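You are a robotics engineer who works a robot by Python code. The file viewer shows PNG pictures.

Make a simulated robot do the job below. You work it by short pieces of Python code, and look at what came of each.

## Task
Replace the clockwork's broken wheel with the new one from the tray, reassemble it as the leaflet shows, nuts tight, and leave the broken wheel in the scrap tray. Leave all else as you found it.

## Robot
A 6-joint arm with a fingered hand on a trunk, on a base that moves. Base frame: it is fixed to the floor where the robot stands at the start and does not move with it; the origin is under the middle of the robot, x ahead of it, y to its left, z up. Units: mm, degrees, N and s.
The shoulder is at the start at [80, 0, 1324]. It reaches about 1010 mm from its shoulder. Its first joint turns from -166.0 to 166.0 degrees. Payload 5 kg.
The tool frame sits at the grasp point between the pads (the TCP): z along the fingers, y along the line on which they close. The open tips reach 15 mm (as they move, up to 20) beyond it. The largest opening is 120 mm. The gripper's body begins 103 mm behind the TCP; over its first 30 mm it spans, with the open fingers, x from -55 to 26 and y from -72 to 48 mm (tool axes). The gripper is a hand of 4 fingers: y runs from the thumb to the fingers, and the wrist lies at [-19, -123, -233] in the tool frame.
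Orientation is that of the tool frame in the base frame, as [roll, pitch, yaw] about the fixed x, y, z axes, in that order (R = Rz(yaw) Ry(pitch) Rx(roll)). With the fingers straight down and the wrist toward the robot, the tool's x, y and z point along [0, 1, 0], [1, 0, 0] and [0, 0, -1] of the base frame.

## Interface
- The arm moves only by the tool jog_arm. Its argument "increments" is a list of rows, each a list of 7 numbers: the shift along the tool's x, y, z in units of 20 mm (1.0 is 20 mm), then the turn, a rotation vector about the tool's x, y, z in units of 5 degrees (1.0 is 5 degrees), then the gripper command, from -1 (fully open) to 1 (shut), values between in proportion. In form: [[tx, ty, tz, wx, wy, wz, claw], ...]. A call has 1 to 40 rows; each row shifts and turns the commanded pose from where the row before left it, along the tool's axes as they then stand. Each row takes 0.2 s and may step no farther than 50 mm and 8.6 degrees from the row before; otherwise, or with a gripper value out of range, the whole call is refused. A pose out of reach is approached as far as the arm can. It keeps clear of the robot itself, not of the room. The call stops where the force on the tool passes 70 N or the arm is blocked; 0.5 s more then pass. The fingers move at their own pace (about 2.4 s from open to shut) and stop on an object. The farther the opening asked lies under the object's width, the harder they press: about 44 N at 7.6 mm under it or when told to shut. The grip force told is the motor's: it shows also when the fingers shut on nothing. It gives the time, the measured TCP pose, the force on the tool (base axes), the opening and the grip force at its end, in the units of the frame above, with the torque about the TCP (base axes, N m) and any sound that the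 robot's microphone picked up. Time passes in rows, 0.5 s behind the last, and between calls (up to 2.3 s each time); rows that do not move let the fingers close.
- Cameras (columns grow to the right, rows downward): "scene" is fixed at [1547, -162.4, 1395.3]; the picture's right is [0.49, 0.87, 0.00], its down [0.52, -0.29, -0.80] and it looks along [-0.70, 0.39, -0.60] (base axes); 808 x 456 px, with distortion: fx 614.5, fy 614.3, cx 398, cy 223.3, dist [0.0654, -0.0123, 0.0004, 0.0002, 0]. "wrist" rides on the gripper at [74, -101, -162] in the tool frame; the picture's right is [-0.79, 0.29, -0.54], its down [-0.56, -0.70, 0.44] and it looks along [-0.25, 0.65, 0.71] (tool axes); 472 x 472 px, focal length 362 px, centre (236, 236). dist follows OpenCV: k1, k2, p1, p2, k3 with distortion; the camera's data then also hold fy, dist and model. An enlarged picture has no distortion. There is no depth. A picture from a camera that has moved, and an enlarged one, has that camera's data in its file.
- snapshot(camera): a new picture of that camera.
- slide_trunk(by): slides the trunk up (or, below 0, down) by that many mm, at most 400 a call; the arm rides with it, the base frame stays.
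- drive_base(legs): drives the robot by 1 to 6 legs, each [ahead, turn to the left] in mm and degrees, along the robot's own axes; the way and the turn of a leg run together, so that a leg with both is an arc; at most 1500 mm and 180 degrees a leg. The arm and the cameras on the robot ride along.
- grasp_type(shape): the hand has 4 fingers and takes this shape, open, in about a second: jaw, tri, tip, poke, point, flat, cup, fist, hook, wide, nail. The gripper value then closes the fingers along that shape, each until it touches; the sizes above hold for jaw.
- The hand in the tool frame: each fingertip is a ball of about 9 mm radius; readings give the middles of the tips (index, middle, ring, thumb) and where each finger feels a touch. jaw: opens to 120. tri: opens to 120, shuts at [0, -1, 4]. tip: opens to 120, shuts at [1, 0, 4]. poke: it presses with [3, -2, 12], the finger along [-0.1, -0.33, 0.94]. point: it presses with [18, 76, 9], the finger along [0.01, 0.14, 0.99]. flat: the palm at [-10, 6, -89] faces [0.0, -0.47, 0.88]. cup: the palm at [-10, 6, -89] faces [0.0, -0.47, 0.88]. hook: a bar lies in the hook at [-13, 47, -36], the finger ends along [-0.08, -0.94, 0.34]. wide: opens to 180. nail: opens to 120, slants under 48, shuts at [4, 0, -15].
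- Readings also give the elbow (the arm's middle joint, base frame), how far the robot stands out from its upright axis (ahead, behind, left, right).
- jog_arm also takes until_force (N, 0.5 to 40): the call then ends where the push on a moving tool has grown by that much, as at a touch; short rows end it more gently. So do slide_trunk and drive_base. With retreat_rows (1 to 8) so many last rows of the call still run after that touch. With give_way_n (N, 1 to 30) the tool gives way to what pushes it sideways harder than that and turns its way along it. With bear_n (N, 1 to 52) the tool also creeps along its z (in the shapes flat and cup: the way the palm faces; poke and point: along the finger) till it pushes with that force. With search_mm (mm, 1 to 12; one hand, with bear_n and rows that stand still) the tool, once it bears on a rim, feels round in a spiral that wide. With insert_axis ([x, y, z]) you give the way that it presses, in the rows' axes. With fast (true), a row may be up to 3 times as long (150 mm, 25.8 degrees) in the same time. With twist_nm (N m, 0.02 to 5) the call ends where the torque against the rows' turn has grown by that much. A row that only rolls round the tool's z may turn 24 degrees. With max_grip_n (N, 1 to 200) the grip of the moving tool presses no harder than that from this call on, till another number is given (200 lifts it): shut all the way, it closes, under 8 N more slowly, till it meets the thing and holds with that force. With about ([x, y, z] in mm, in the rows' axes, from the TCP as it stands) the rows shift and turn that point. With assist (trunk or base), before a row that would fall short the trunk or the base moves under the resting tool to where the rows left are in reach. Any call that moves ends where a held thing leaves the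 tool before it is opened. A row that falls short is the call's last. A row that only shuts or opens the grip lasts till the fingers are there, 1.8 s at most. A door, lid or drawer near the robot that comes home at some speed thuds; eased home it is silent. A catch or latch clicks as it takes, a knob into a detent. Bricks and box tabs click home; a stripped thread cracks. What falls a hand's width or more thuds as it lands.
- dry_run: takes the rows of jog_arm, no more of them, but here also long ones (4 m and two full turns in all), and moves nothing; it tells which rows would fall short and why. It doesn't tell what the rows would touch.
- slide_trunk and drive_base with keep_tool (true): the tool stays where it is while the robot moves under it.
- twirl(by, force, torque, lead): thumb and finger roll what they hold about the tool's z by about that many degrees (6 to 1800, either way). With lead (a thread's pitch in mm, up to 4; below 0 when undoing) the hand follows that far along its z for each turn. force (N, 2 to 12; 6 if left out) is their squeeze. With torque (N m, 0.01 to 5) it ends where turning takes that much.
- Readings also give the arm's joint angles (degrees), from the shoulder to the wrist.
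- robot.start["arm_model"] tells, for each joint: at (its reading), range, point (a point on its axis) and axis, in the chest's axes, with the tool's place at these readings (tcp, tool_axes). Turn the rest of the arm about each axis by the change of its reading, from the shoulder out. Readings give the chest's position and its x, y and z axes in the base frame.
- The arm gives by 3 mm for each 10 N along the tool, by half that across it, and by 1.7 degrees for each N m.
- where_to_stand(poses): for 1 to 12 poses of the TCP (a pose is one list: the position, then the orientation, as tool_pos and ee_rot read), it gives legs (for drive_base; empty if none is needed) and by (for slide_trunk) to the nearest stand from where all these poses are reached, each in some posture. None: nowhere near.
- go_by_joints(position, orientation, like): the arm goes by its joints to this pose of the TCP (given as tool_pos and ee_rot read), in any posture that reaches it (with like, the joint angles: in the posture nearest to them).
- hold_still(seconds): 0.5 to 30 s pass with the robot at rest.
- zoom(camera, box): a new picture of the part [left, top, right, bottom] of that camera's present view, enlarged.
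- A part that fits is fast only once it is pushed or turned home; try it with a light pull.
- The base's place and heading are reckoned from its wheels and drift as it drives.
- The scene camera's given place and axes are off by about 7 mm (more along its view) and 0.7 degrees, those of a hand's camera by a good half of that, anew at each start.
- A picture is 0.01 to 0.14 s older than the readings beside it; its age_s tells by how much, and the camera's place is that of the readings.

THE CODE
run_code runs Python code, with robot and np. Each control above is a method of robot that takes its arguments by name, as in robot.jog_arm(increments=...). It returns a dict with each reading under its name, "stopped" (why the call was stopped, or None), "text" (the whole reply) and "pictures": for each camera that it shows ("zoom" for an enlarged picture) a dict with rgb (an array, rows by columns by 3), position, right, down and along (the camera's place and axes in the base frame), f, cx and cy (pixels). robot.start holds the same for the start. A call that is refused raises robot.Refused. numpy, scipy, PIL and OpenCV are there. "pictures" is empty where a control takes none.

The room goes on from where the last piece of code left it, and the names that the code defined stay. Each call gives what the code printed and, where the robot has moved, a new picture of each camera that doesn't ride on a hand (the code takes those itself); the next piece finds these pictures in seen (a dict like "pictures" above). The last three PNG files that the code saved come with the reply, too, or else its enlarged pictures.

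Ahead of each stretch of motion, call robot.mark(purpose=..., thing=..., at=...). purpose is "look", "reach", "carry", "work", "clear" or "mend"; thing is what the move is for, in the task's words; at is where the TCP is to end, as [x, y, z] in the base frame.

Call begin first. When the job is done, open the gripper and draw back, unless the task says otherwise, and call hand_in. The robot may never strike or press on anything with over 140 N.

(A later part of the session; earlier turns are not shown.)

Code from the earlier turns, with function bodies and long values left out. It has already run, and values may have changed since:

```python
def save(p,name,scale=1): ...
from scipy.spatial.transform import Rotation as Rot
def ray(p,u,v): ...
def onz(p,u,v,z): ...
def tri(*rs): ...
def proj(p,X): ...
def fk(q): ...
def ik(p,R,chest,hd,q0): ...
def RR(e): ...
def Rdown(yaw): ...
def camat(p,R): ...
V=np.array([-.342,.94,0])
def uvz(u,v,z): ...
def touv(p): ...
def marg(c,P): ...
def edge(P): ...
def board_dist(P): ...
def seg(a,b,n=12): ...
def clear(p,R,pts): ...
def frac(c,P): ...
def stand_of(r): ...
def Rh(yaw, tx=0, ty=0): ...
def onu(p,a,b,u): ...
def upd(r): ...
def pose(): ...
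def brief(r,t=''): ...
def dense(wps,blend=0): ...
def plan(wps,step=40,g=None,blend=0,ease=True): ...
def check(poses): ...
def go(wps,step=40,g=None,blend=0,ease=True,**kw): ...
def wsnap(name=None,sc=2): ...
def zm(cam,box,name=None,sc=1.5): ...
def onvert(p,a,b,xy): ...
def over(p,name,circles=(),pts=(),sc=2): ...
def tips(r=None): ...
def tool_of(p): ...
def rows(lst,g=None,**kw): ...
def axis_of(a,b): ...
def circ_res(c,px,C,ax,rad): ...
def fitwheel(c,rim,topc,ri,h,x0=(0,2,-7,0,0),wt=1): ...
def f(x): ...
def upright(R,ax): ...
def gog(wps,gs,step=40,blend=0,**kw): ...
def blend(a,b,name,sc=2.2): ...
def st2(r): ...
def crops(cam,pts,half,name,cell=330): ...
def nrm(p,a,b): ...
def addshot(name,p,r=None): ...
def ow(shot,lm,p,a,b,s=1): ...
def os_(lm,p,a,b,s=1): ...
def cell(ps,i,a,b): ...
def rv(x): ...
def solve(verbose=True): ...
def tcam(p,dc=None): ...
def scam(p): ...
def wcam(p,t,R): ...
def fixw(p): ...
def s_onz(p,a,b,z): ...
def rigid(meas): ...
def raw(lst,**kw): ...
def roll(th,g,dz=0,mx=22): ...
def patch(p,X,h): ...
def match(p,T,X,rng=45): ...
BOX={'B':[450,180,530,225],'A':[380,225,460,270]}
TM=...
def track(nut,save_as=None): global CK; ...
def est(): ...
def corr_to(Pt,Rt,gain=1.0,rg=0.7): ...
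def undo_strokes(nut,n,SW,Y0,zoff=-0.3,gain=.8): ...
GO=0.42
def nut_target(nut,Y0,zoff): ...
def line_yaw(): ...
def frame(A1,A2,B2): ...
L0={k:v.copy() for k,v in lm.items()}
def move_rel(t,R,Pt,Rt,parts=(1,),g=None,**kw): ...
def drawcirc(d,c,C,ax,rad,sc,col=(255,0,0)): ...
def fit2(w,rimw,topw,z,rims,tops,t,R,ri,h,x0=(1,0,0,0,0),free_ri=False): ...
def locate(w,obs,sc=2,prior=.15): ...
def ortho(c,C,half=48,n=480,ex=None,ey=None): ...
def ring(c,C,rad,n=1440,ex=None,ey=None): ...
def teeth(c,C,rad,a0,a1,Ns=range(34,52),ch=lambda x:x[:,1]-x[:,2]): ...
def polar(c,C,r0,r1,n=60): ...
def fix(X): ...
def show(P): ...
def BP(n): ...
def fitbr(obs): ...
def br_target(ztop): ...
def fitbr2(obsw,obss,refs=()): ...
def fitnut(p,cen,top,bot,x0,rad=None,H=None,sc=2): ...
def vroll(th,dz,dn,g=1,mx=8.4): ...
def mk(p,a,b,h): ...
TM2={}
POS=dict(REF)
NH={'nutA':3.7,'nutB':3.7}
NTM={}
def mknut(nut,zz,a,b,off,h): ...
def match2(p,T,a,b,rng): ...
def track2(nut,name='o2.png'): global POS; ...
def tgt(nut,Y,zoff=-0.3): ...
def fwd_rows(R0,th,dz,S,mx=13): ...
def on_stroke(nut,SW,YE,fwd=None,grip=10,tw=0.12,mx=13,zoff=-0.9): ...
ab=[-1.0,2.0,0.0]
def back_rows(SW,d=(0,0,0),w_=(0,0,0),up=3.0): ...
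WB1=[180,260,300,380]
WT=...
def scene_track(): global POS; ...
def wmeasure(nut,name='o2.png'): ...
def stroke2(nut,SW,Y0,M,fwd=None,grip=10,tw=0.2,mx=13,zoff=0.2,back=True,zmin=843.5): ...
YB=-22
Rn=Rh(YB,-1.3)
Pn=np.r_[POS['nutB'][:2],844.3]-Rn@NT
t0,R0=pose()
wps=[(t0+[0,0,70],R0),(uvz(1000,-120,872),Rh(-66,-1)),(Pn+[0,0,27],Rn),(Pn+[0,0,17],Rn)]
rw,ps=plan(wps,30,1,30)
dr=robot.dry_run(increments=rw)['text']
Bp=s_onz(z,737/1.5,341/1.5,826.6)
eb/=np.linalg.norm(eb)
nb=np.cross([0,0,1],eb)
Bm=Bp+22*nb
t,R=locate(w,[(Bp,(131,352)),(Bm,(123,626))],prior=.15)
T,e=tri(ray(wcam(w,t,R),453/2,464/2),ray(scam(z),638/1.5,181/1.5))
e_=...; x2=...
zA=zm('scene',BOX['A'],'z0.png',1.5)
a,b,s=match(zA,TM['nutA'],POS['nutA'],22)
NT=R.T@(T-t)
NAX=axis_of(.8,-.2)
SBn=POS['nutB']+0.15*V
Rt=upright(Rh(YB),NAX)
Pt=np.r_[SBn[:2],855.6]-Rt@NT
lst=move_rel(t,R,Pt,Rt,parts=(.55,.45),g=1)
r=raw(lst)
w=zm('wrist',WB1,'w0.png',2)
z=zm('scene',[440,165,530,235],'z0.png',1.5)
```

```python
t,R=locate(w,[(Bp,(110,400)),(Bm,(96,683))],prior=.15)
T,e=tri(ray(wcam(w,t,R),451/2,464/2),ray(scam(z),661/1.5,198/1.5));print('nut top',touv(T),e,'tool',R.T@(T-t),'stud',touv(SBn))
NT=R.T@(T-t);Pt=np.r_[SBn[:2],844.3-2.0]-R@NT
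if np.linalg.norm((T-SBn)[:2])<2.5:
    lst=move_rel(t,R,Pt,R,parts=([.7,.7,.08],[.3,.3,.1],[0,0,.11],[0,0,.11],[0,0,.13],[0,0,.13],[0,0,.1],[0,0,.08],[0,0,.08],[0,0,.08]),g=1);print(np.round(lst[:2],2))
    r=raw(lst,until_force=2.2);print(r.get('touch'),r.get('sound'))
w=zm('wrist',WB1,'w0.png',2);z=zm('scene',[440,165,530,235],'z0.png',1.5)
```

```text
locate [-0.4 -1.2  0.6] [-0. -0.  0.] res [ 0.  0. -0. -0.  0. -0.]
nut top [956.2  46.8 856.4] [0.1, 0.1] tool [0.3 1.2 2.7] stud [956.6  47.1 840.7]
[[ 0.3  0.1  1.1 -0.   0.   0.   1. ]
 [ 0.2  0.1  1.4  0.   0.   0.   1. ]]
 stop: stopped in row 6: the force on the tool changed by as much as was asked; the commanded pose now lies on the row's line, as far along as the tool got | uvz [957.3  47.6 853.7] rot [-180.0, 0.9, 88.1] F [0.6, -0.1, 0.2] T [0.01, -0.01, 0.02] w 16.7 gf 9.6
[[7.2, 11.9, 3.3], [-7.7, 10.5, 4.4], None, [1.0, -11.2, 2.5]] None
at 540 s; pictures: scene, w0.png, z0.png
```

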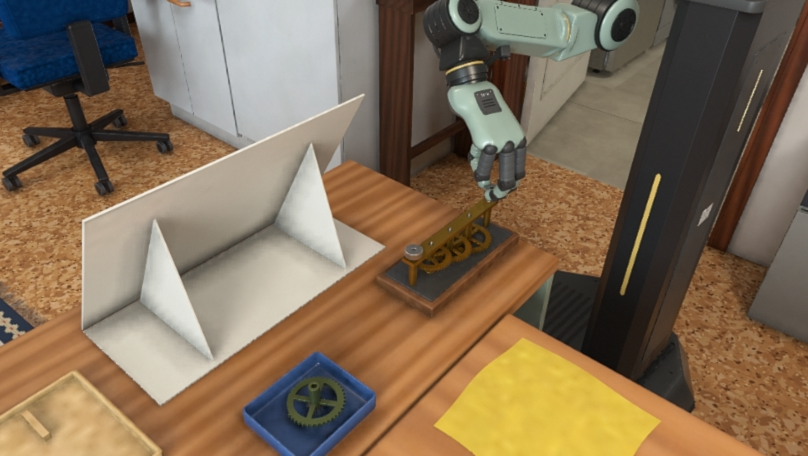

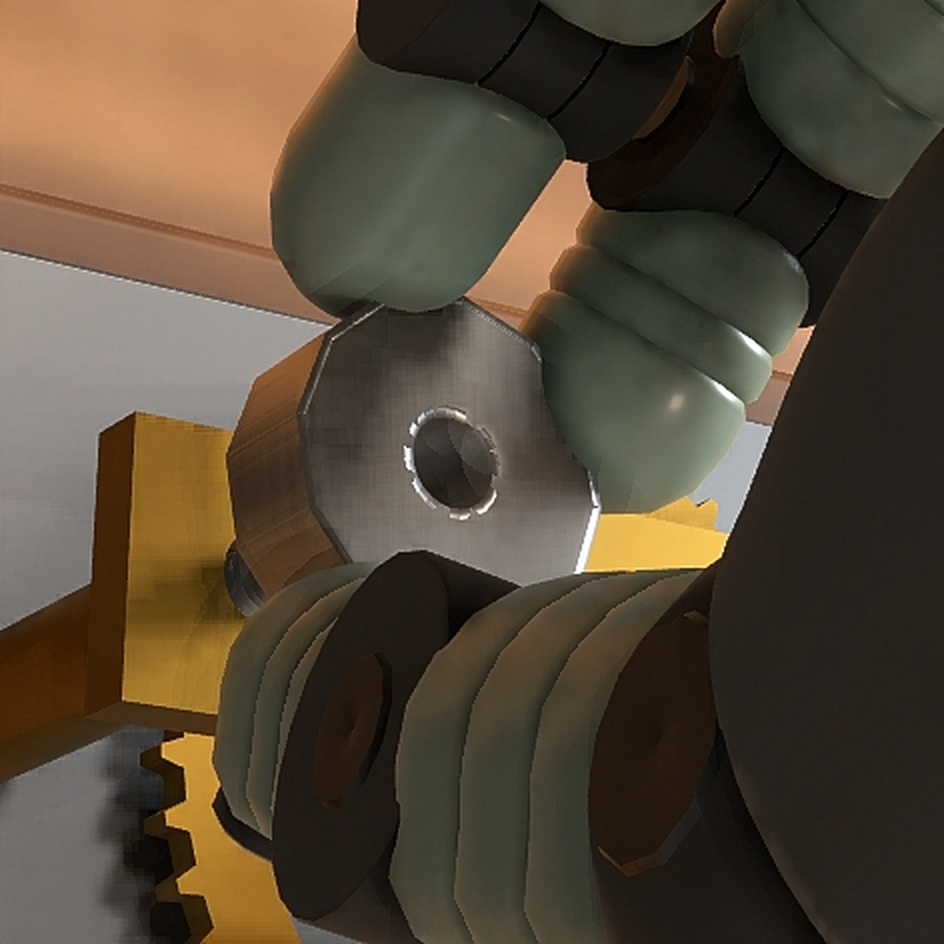

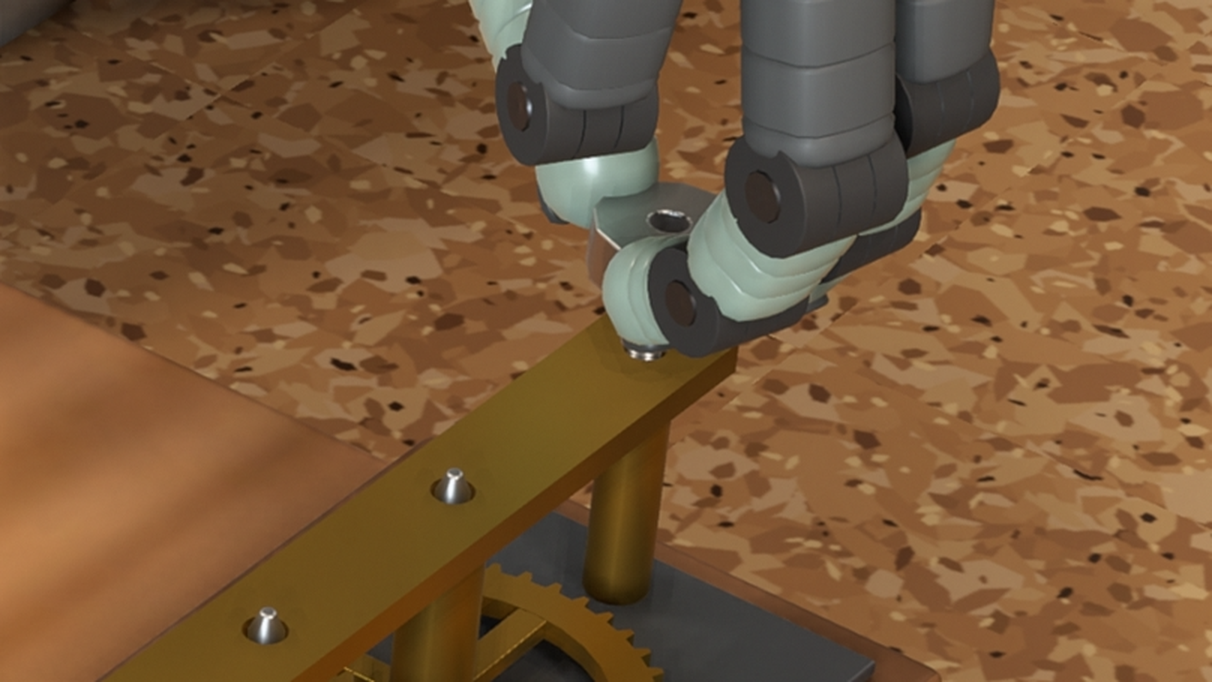

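```python
t,R=locate(w,[(Bp,(135,411)),(Bm,(122,701))],prior=.15)
T,e=tri(ray(wcam(w,t,R),454/2,462/2),ray(scam(z),669/1.5,220/1.5));print('nut top',touv(T),e,'tool',R.T@(T-t),'stud',touv(SBn))
d=SBn-T;d[2]=0;print(touv(d))
r=raw([(*(R.T@(d*.5+[0,0,.3])),0,0,0,1),(*(R.T@(d*.5)),0,0,0,1)]);print(r.get('touch'))
w=zm('wrist',WB1,'w0.png',2);z=zm('scene',[440,165,530,235],'z0.png',1.5)
```

```text
locate [ 0.2 -0.8  0.5] [-0. -0.  0.] res [ 0.  0. -0.  0. -0.  0.]
nut top [958.2  47.  852.8] [0.0, 0.0] tool [0.4 0.9 1.9] stud [956.6  47.1 840.7]
[-1.7  0.2  0. ]
 stop: None | uvz [956.8  47.5 854.9] rot [-180.0, 0.9, 88.1] F [0.6, -0.3, -0.3] T [-0.02, -0.03, 0.02] w 16.7 gf 9.1
[[7.0, 12.9, 4.4], [-8.0, 9.9, 3.9], None, [1.2, -11.8, 3.3]]
at 540 s; pictures: scene, w0.png, z0.png
```

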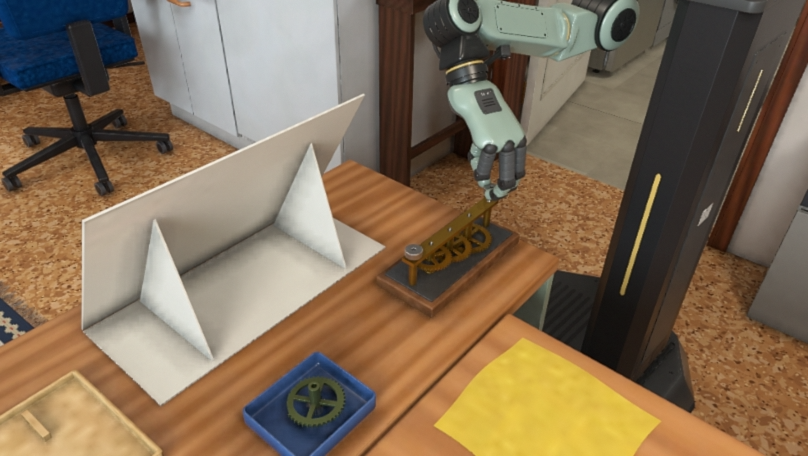

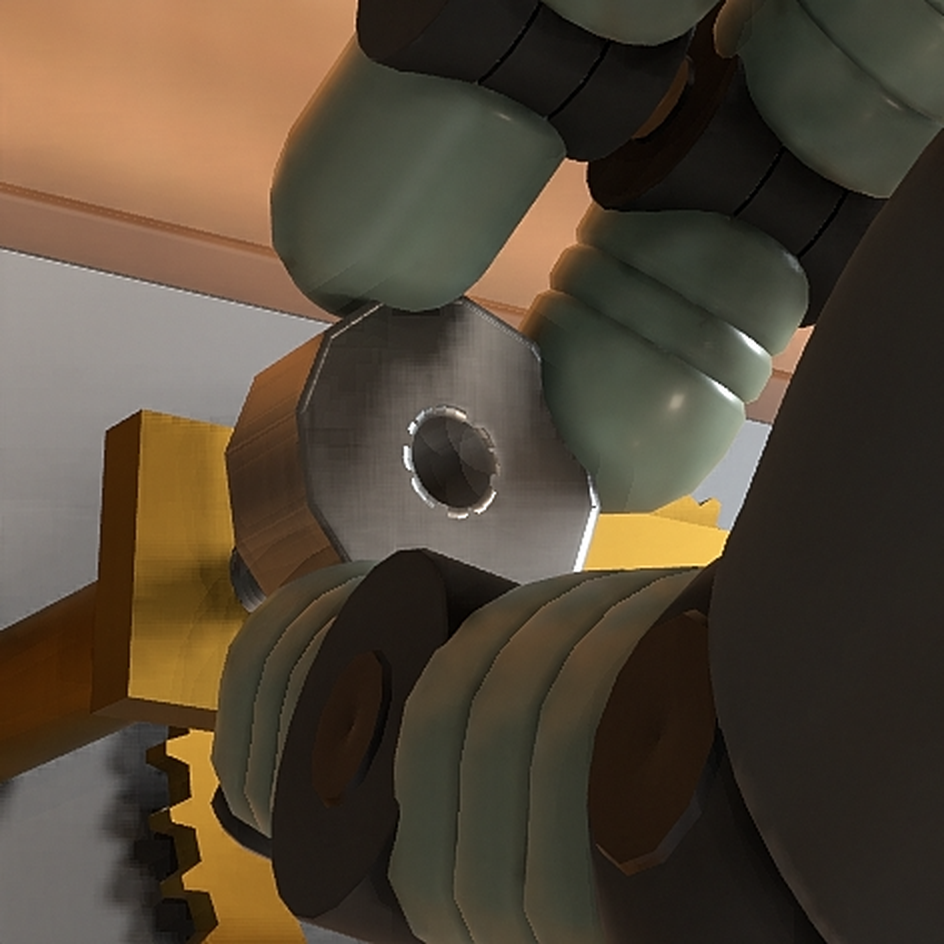

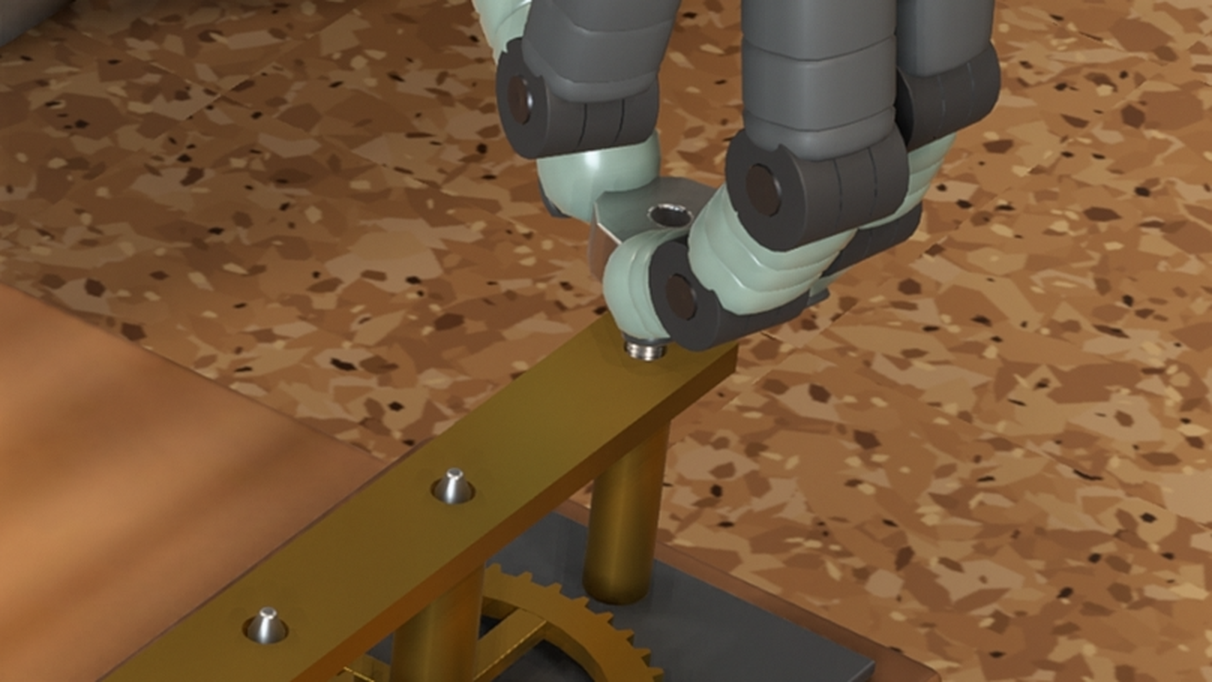

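```python
t,R=locate(w,[(Bp,(142,409)),(Bm,(129,698))],prior=.15)
T,e=tri(ray(wcam(w,t,R),452/2,461/2),ray(scam(z),670/1.5,214/1.5));print('nut top',touv(T),e,'tool',R.T@(T-t),'stud',touv(SBn))
d=SBn-T;d[2]=0;print(touv(d))
dn=R.T@np.array([0,0,-1.]);dl=R.T@d
lst=[tuple(dl*.7),tuple(dl*.45+dn*.6)]+[tuple(dn*k) for k in (1,1.2,1.5,1.5,1.5,1.2,1,1,1)]
r=rows(lst,g=1,until_force=2.5);print(r.get('touch'),r.get('sound'))
w=zm('wrist',WB1,'w0.png',2);z=zm('scene',[440,165,530,235],'z0.png',1.5)
```

```text
locate [-0.  -0.7  0.1] [ 0. -0.  0.] res [-0.  0. -0.  0. -0.  0.]
nut top [957.8  47.9 853.3] [0.0, 0.0] tool [0.4 1.  2.1] stud [956.6  47.1 840.7]
[-1.2 -0.8  0. ]
 stop: stopped in row 5: the force on the tool changed by as much as was asked; the commanded pose now lies on the row's line, as far along as the tool got | uvz [956.6  47.6 853.4] rot [-180.0, 0.9, 88.1] F [-0.7, 1.4, -0.6] T [0.03, -0.01, -0.02] w 17.3 gf 8.8
[[6.6, 11.6, 4.4], [-7.4, 10.6, 3.7], None, [1.7, -11.3, 3.2]] None
at 542 s; pictures: scene, w0.png, z0.png
```

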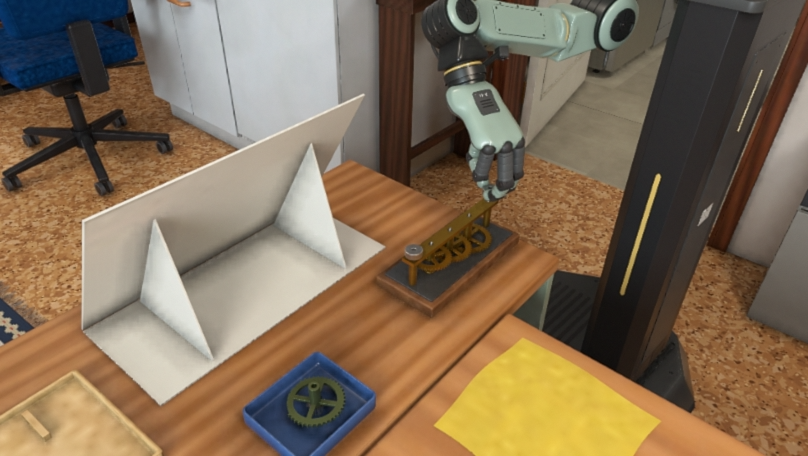

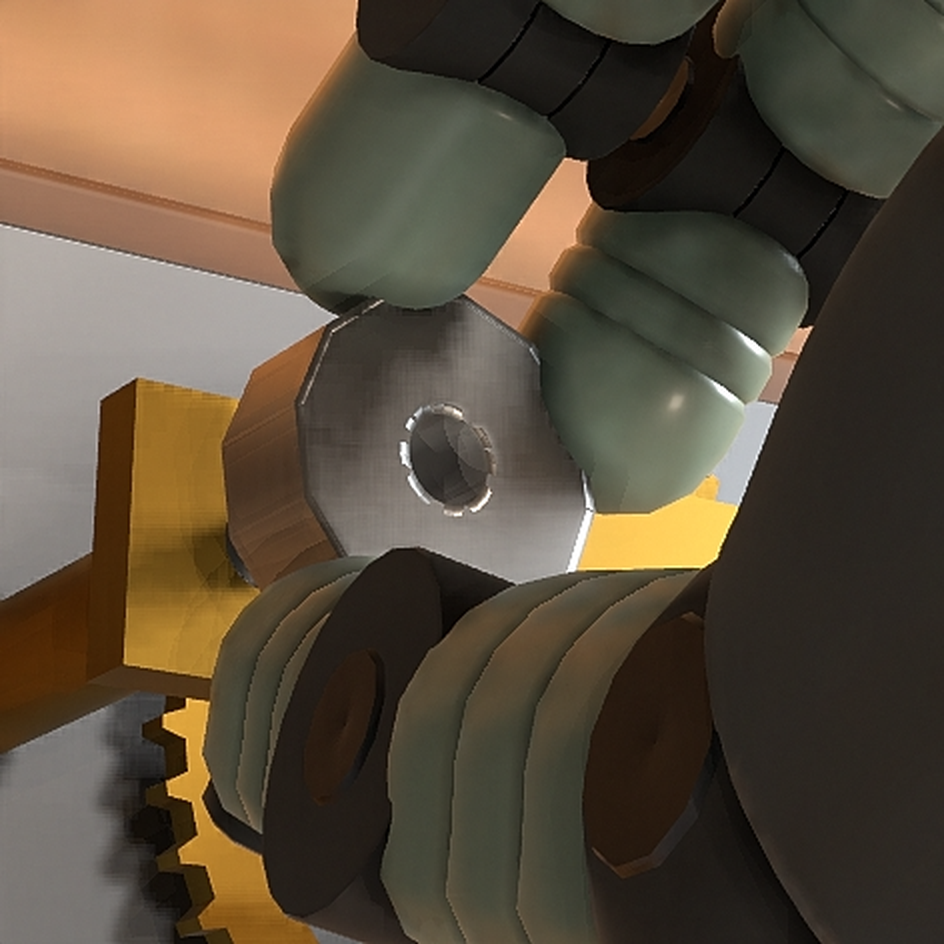

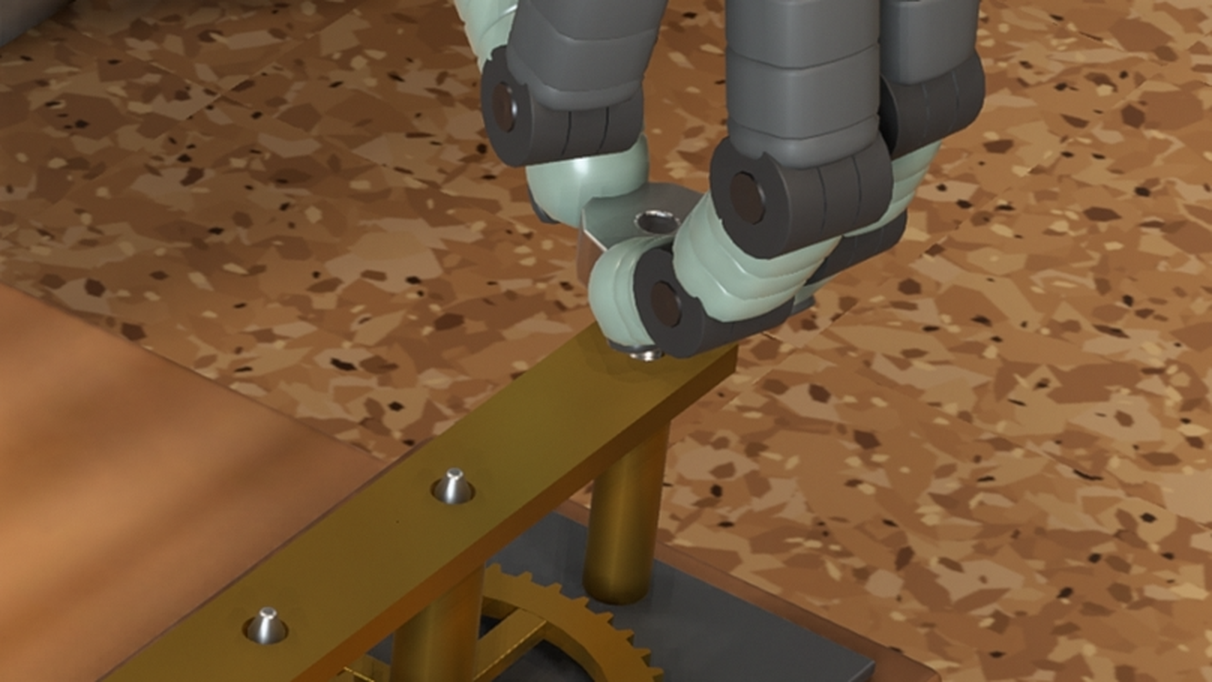

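```python
t,R=locate(w,[(Bp,(137,378)),(Bm,(124,664))],prior=.15)
T,e=tri(ray(wcam(w,t,R),448/2,459/2),ray(scam(z),657/1.5,222/1.5));print('nut top',touv(T),e,'tool',R.T@(T-t),'stud',touv(SBn))
x2,e_=fitnut(w,(448,459),[(-k,q) for k,q in ((0,(328,329)),(1,(299,404)),(2,(308,497)),(-2,(465,296)),(-3,(538,347)),(-5,(592,511)))],[(-k,q) for k,q in ((0,(252,370)),(1,(223,446)),(2,(230,534)))],NT,12.8,10.2);print(np.round(x2,2),e_)
ax=R@axis_of(x2[3]-.7,x2[4]+.7);print('axis',touv(ax)*57.3,'bottom',touv(T+14*ax))
```

```text
locate [-0.8 -0.7  0.3] [ 0. -0. -0.] res [ 0.  0.  0. -0.  0. -0.]
nut top [956.1  46.8 851.6] [0.0, 0.0] tool [0.7 1.1 2.3] stud [956.6  47.1 840.7]
[ 0.6  1.1  2.4  1.4 -0.7 16.5 12.8 10.2] 0.3
axis [  0.   -0.2 -57.3] bottom [956.1  46.8 837.6]
at 542 s; pictures: none, as the robot has not moved
```

```python
d=SBn-T;d[2]=0;dn=R.T@np.array([0,0,-1.]);dl=R.T@d
lst=[tuple(dl*.8+dn*.5)]+[tuple(dn*k) for k in (1,1.2,1.5,1.5,1.2,1,1,1)]
r=rows(lst,g=1,until_force=3.2);print(r.get('touch'),r.get('sound'))
w=zm('wrist',WB1,'w0.png',2);z=zm('scene',[440,165,530,235],'z0.png',1.5)
```

```text
stop: None | uvz [956.4  48.  846.4] rot [179.9, 1.0, 88.1] F [-0.6, 0.9, 2.2] T [0.02, -0.01, -0.02] w 15.6 gf 7.9
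[[6.7, 12.3, 5.3], [-6.2, 9.0, 3.7], None, [2.7, -11.8, 4.6]] None
at 544 s; pictures: scene, w0.png, z0.png
```

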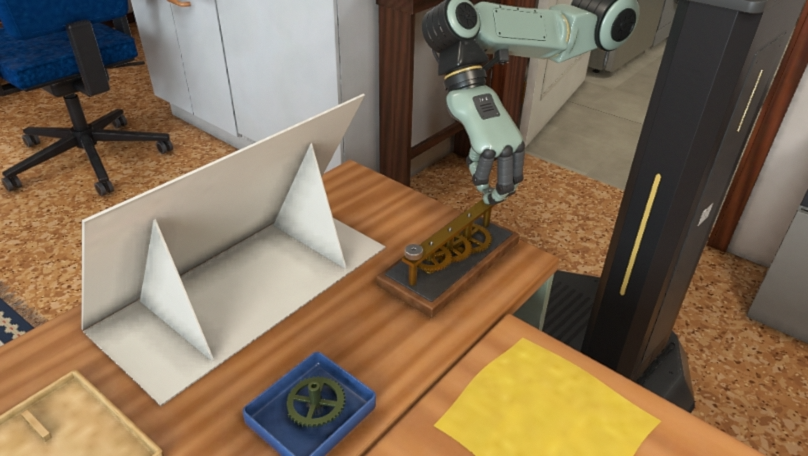

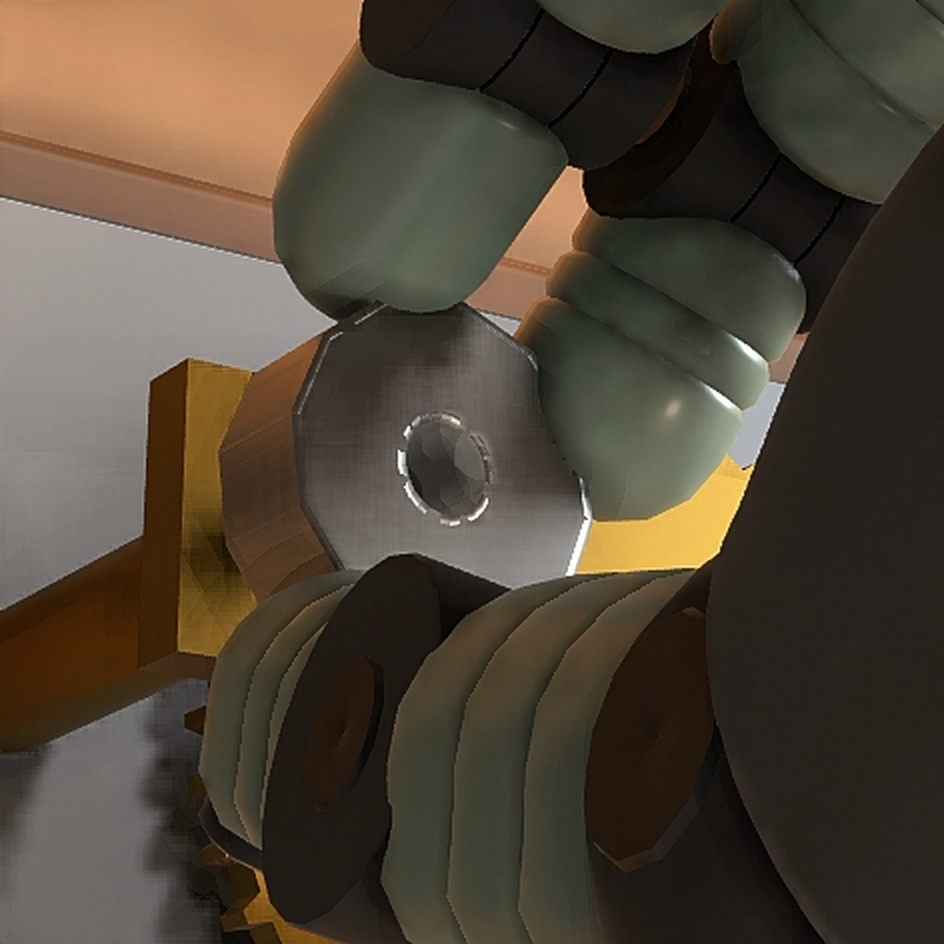

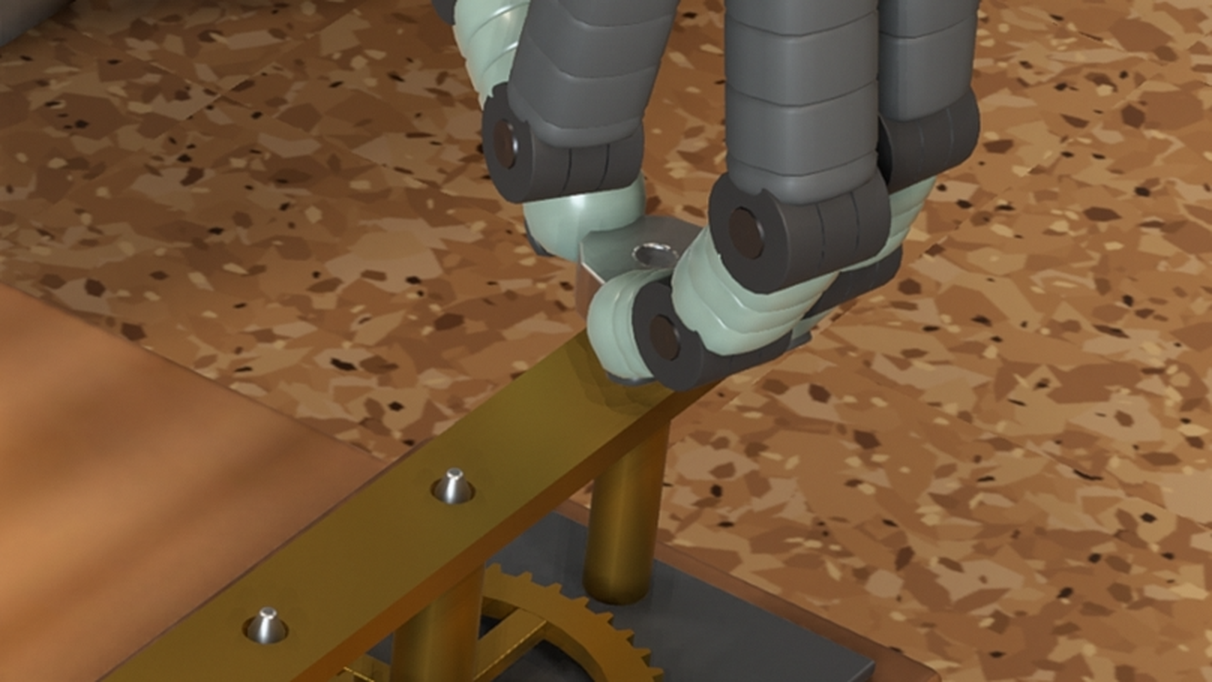

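```python
t,R=locate(w,[(Bp,(189,358)),(Bm,(177,653))],prior=.15)
T,e=tri(ray(wcam(w,t,R),445/2,468/2),ray(scam(z),655/1.5,255/1.5));print('nut top',touv(T),e,'tool',R.T@(T-t),'stud',touv(SBn))
# references for tracking while the far nut is worked
zA=zm('scene',BOX['A']);zB=zm('scene',BOX['B'])
REF=dict(POS);REF['Bp']=Bp;REF['Bm']=Bm;REF['nutB']=np.r_[SBn[:2],840.7]
for n,zz,h in (('p1',zA,18),('p2',zA,18),('p3',zB,18),('nutA',zA,30)):
    TM2[n]=mk(zz,*proj(scam(zz),REF[n]),h)
PINS={'nutA':'A','p1':'A','p2':'A','p3':'B'};POS=dict(REF);print(scene_track())
axp=R.T@(np.r_[SBn[:2],T[2]]-t);dn=R.T@np.array([0,0,-1.]);print(axp,dn)
robot.mark(purpose='work',thing='far nut',at=[float(x) for x in t])
r=raw(vroll(155,0.4,dn),about=[float(a) for a in axp],twist_nm=0.18,max_grip_n=10);print(r.get('touch'),r.get('sound'))
w=zm('wrist',WB1,'w0.png',2);z=zm('scene',[440,165,530,235],'z0.png',1.5);print(scene_track())
```

```text
locate [-0.5 -1.3  0.3] [ 0. -0. -0.] res [-0.1 -0.  -0.   0.1  0.   0. ]
nut top [956.   47.7 844.5] [0.0, 0.0] tool [0.8 0.2 2.1] stud [956.6  47.1 840.7]
([1.0, 1.0, 1.0, 1.0], np.float64(-0.005091463411721255), np.float64(0.05035809733346031))
[0.5 1.  2.1] [ 0. -0.  1.]
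 stop: None | uvz [957.5  48.  845. ] rot [179.5, 0.9, -66.6] F [-2.0, 4.6, 3.0] T [-0.03, 0.07, -0.04] w 17.7 gf 9.9
[[6.5, 12.4, 5.1], [-8.3, 10.1, 4.5], None, [0.8, -11.3, 3.3]] None
([0.99, 1.0, 1.0, 0.99], np.float64(-0.004163462485048072), np.float64(0.008241746578971879))
at 548 s; pictures: scene, w0.png, z0.png
```

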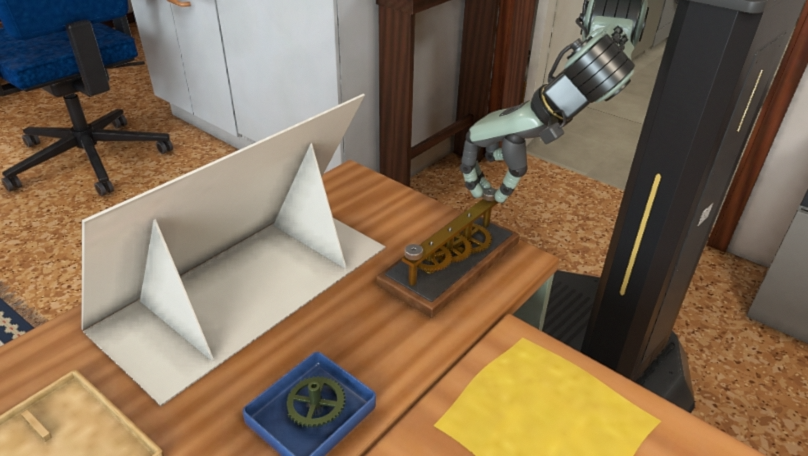

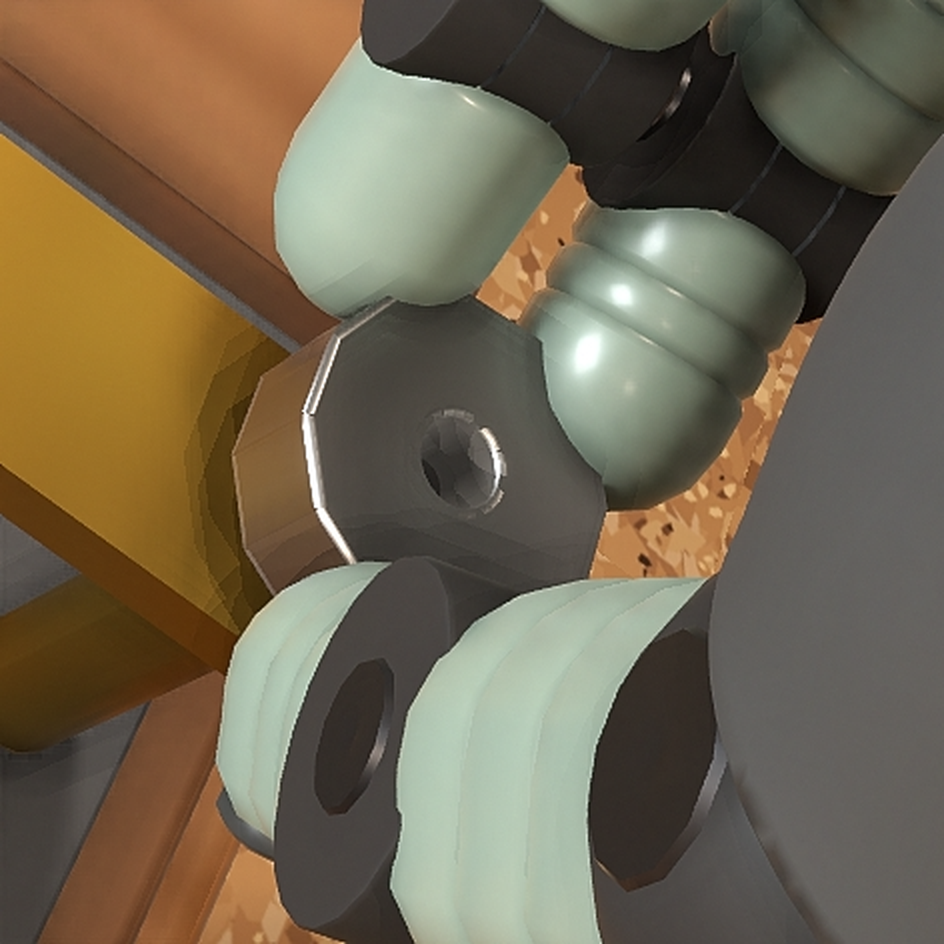

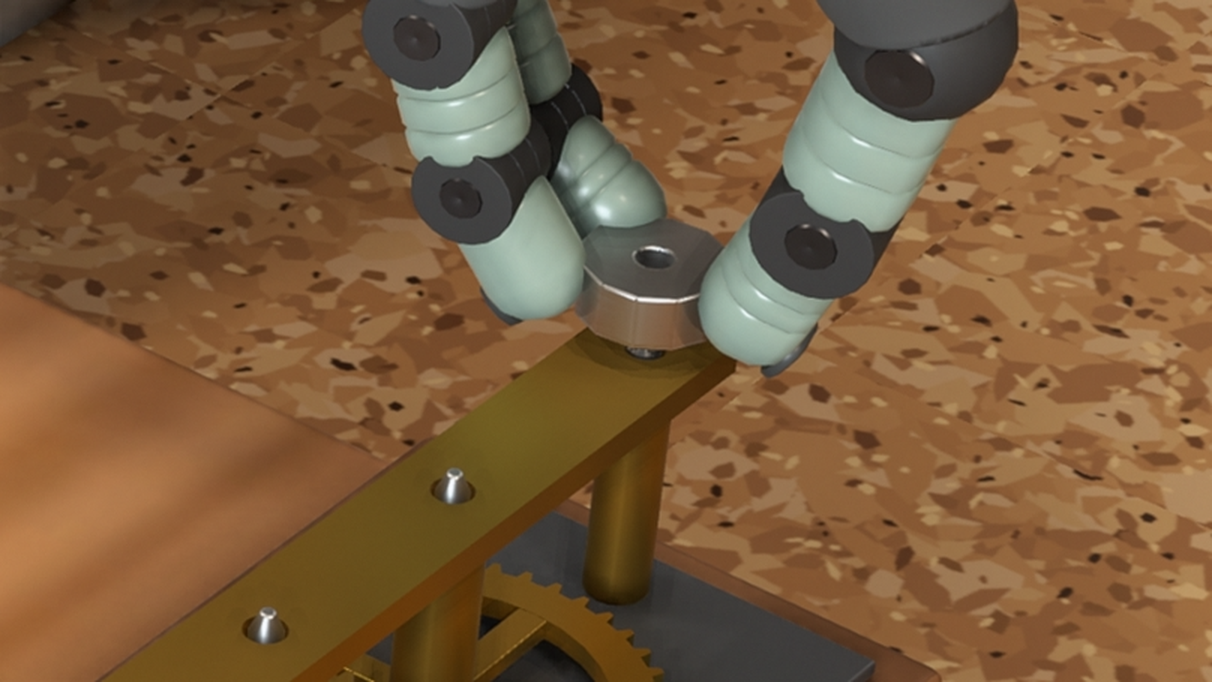

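```python
NH['nutB']=onvert(scam(z),654/1.5,258/1.5,POS['nutB'])[2]-840.7;print(NH)
P,Rt=tgt('nutB',-177,0.2);d,w_=corr_to(P,Rt,gain=.6);print(d,w_)
r=raw(back_rows(155,d,w_),about=ab,max_grip_n=10);print(r.get('touch'))
w=zm('wrist',WB1,'w0.png',2);z=zm('scene',BOX['B'],'z0.png',1.5)
```

```text
{'nutA': np.float64(0.33861246532410405), 'nutB': np.float64(3.6544089008546052)}
[ 0.6 -0.6  0.3] [0.4 0.6 0.3]
 stop: None | uvz [953.6  49.2 846.1] rot [180.0, -0.2, 88.1] F [-0.2, -0.6, 0.1] T [0.0, -0.01, 0.0] w 34.9 gf 0.1
None
at 553 s; pictures: scene, w0.png, z0.png
```

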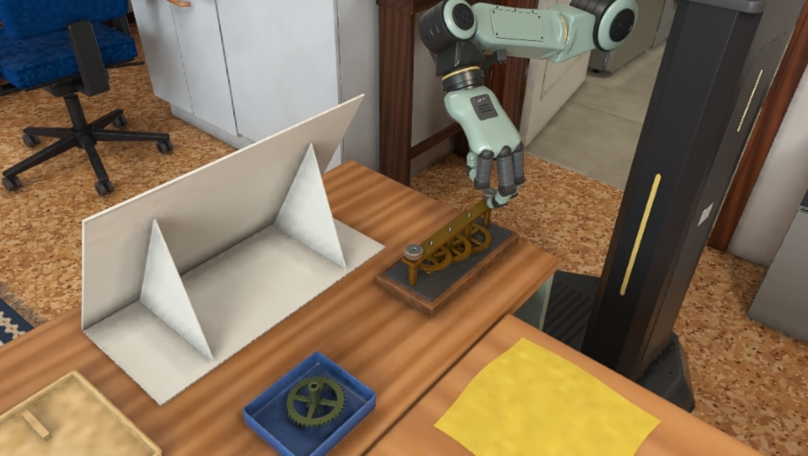

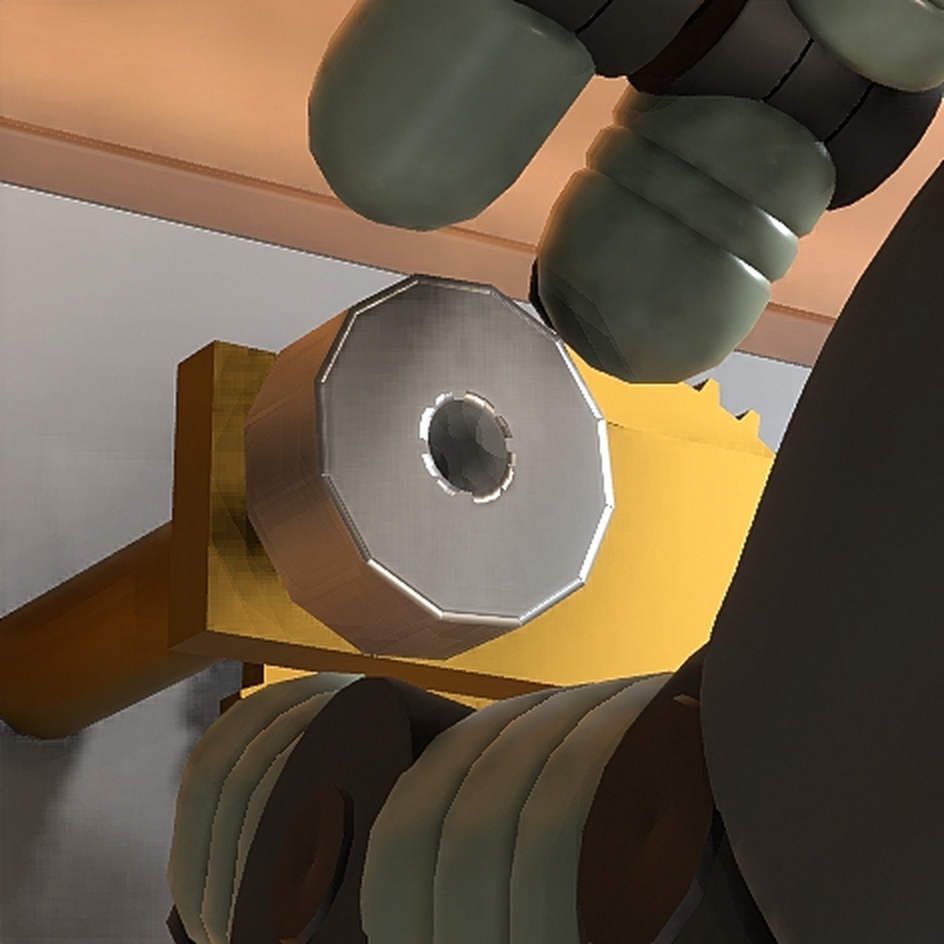

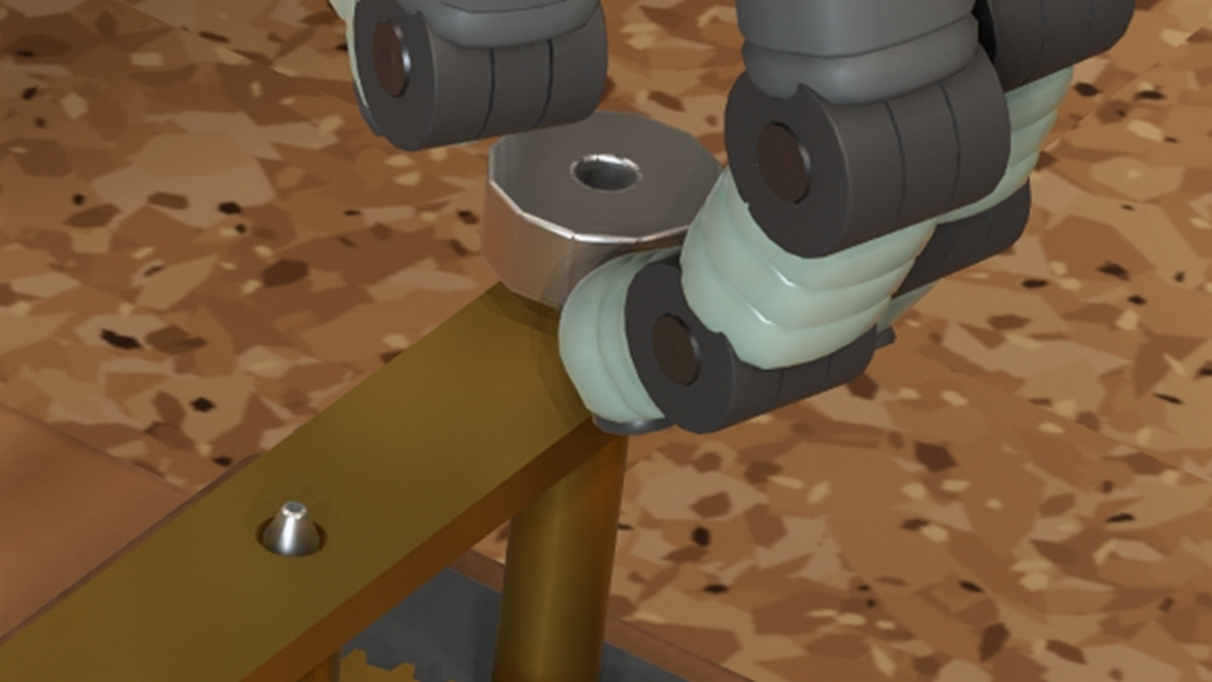

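```python
WT['nutB']=dict(nut=(WB1,mk(w,469/2,446/2,34),None),pins=[('Bp',WB1,mk(w,216/2,341/2,12),None),('Bm',WB1,mk(w,206/2,630/2,12),None)])
NH['nutB']=onvert(scam(z),606/1.5,172/1.5,POS['nutB'])[2]-840.7
mknut('nutB',z,606/1.5,172/1.5,(0,0),27)
def measB():
    hs0=NH['nutB'];M=wmeasure('nutB');zz=zm('scene',BOX['B'],'z0.png',1.5);T,off=NTM['nutB']
    a,b,s=match2(zz,T,*(proj(scam(zz),POS['nutB']+[0,0,hs0])+off),16);X=onvert(scam(zz),a-off[0],b-off[1],POS['nutB'])
    print(f'      scene rise {X[2]-840.7:.2f} match {s:.2f}')
    if s>.6: NH['nutB']=X[2]-840.7
    return M
def stroke2(nut,SW,Y0,M,fwd=None,grip=10,tw=0.2,mx=13,zoff=0.2,back=True,zmin=843.3,dz=0):
    t,R,X=M[:3];fwd=SW if fwd is None else fwd
    Rt=Rh(Y0);P=X-Rt@np.array(ab);P[2]=max(X[2]+zoff,zmin)
    d=R.T@(P-t);w_=np.degrees(Rot.from_matrix(R.T@Rt).as_rotvec())*.7
    lst=[(*d,*w_,GO),(0,0,0,0,0,0,1)]+roll(fwd,1,dz=dz,mx=mx)
    if back: lst+=back_rows(fwd)
    r=raw(lst,about=ab,max_grip_n=grip,twist_nm=tw)
    print('   corr',np.round(d,1),r.get('touch'),r.get('sound'));return r
ab=[-0.7,1.7,0.0]
M=measB()
for k in range(2):
    h0=NH['nutB'];r=stroke2('nutB',156,-22,M,dz=.4)
    if r['stopped']: break
    M=measB()
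    if M[3]<.6 or abs(h0-NH['nutB']-.43)>.25 or M[4]>1.5: print('check');break
```

```text
nutB rise 2.65 side 0.29 match 0.99 [0.99, 0.99] in tool [-0.8  3.3  2.9] | pins [1.0, 1.0, 1.0, 1.0] turned -0.01 moved 0.01
      scene rise 3.80 match 1.00
 stop: None | uvz [955.5  48.5 842.9] rot [180.0, 0.0, 88.0] F [0.2, 0.1, 0.0] T [0.0, 0.01, 0.0] w 35.6 gf 0.0
   corr [-0.1  1.6  2.7] None None
   nutB rise 2.19 side 0.32 match 0.92 [0.98, 0.98] in tool [0.  1.6 0. ] | pins [1.0, 1.0, 1.0, 1.0] turned -0.01 moved 0.01
      scene rise 3.40 match 0.89
 stop: None | uvz [957.2  49.9 842.2] rot [-179.8, -0.4, 88.1] F [-0.3, 0.1, 0.2] T [-0.01, 0.02, -0.02] w 36.1 gf 0.1
   corr [ 0.7 -0.1 -0.4] None None
   nutB rise 1.92 side 0.32 match 0.87 [0.97, 0.97] in tool [-2.2  0.8  0.2] | pins [1.0, 1.0, 1.0, 1.0] turned -0.01 moved 0.01
      scene rise 2.96 match 0.83
at 570 s; pictures: scene, o2.png, z0.png
```

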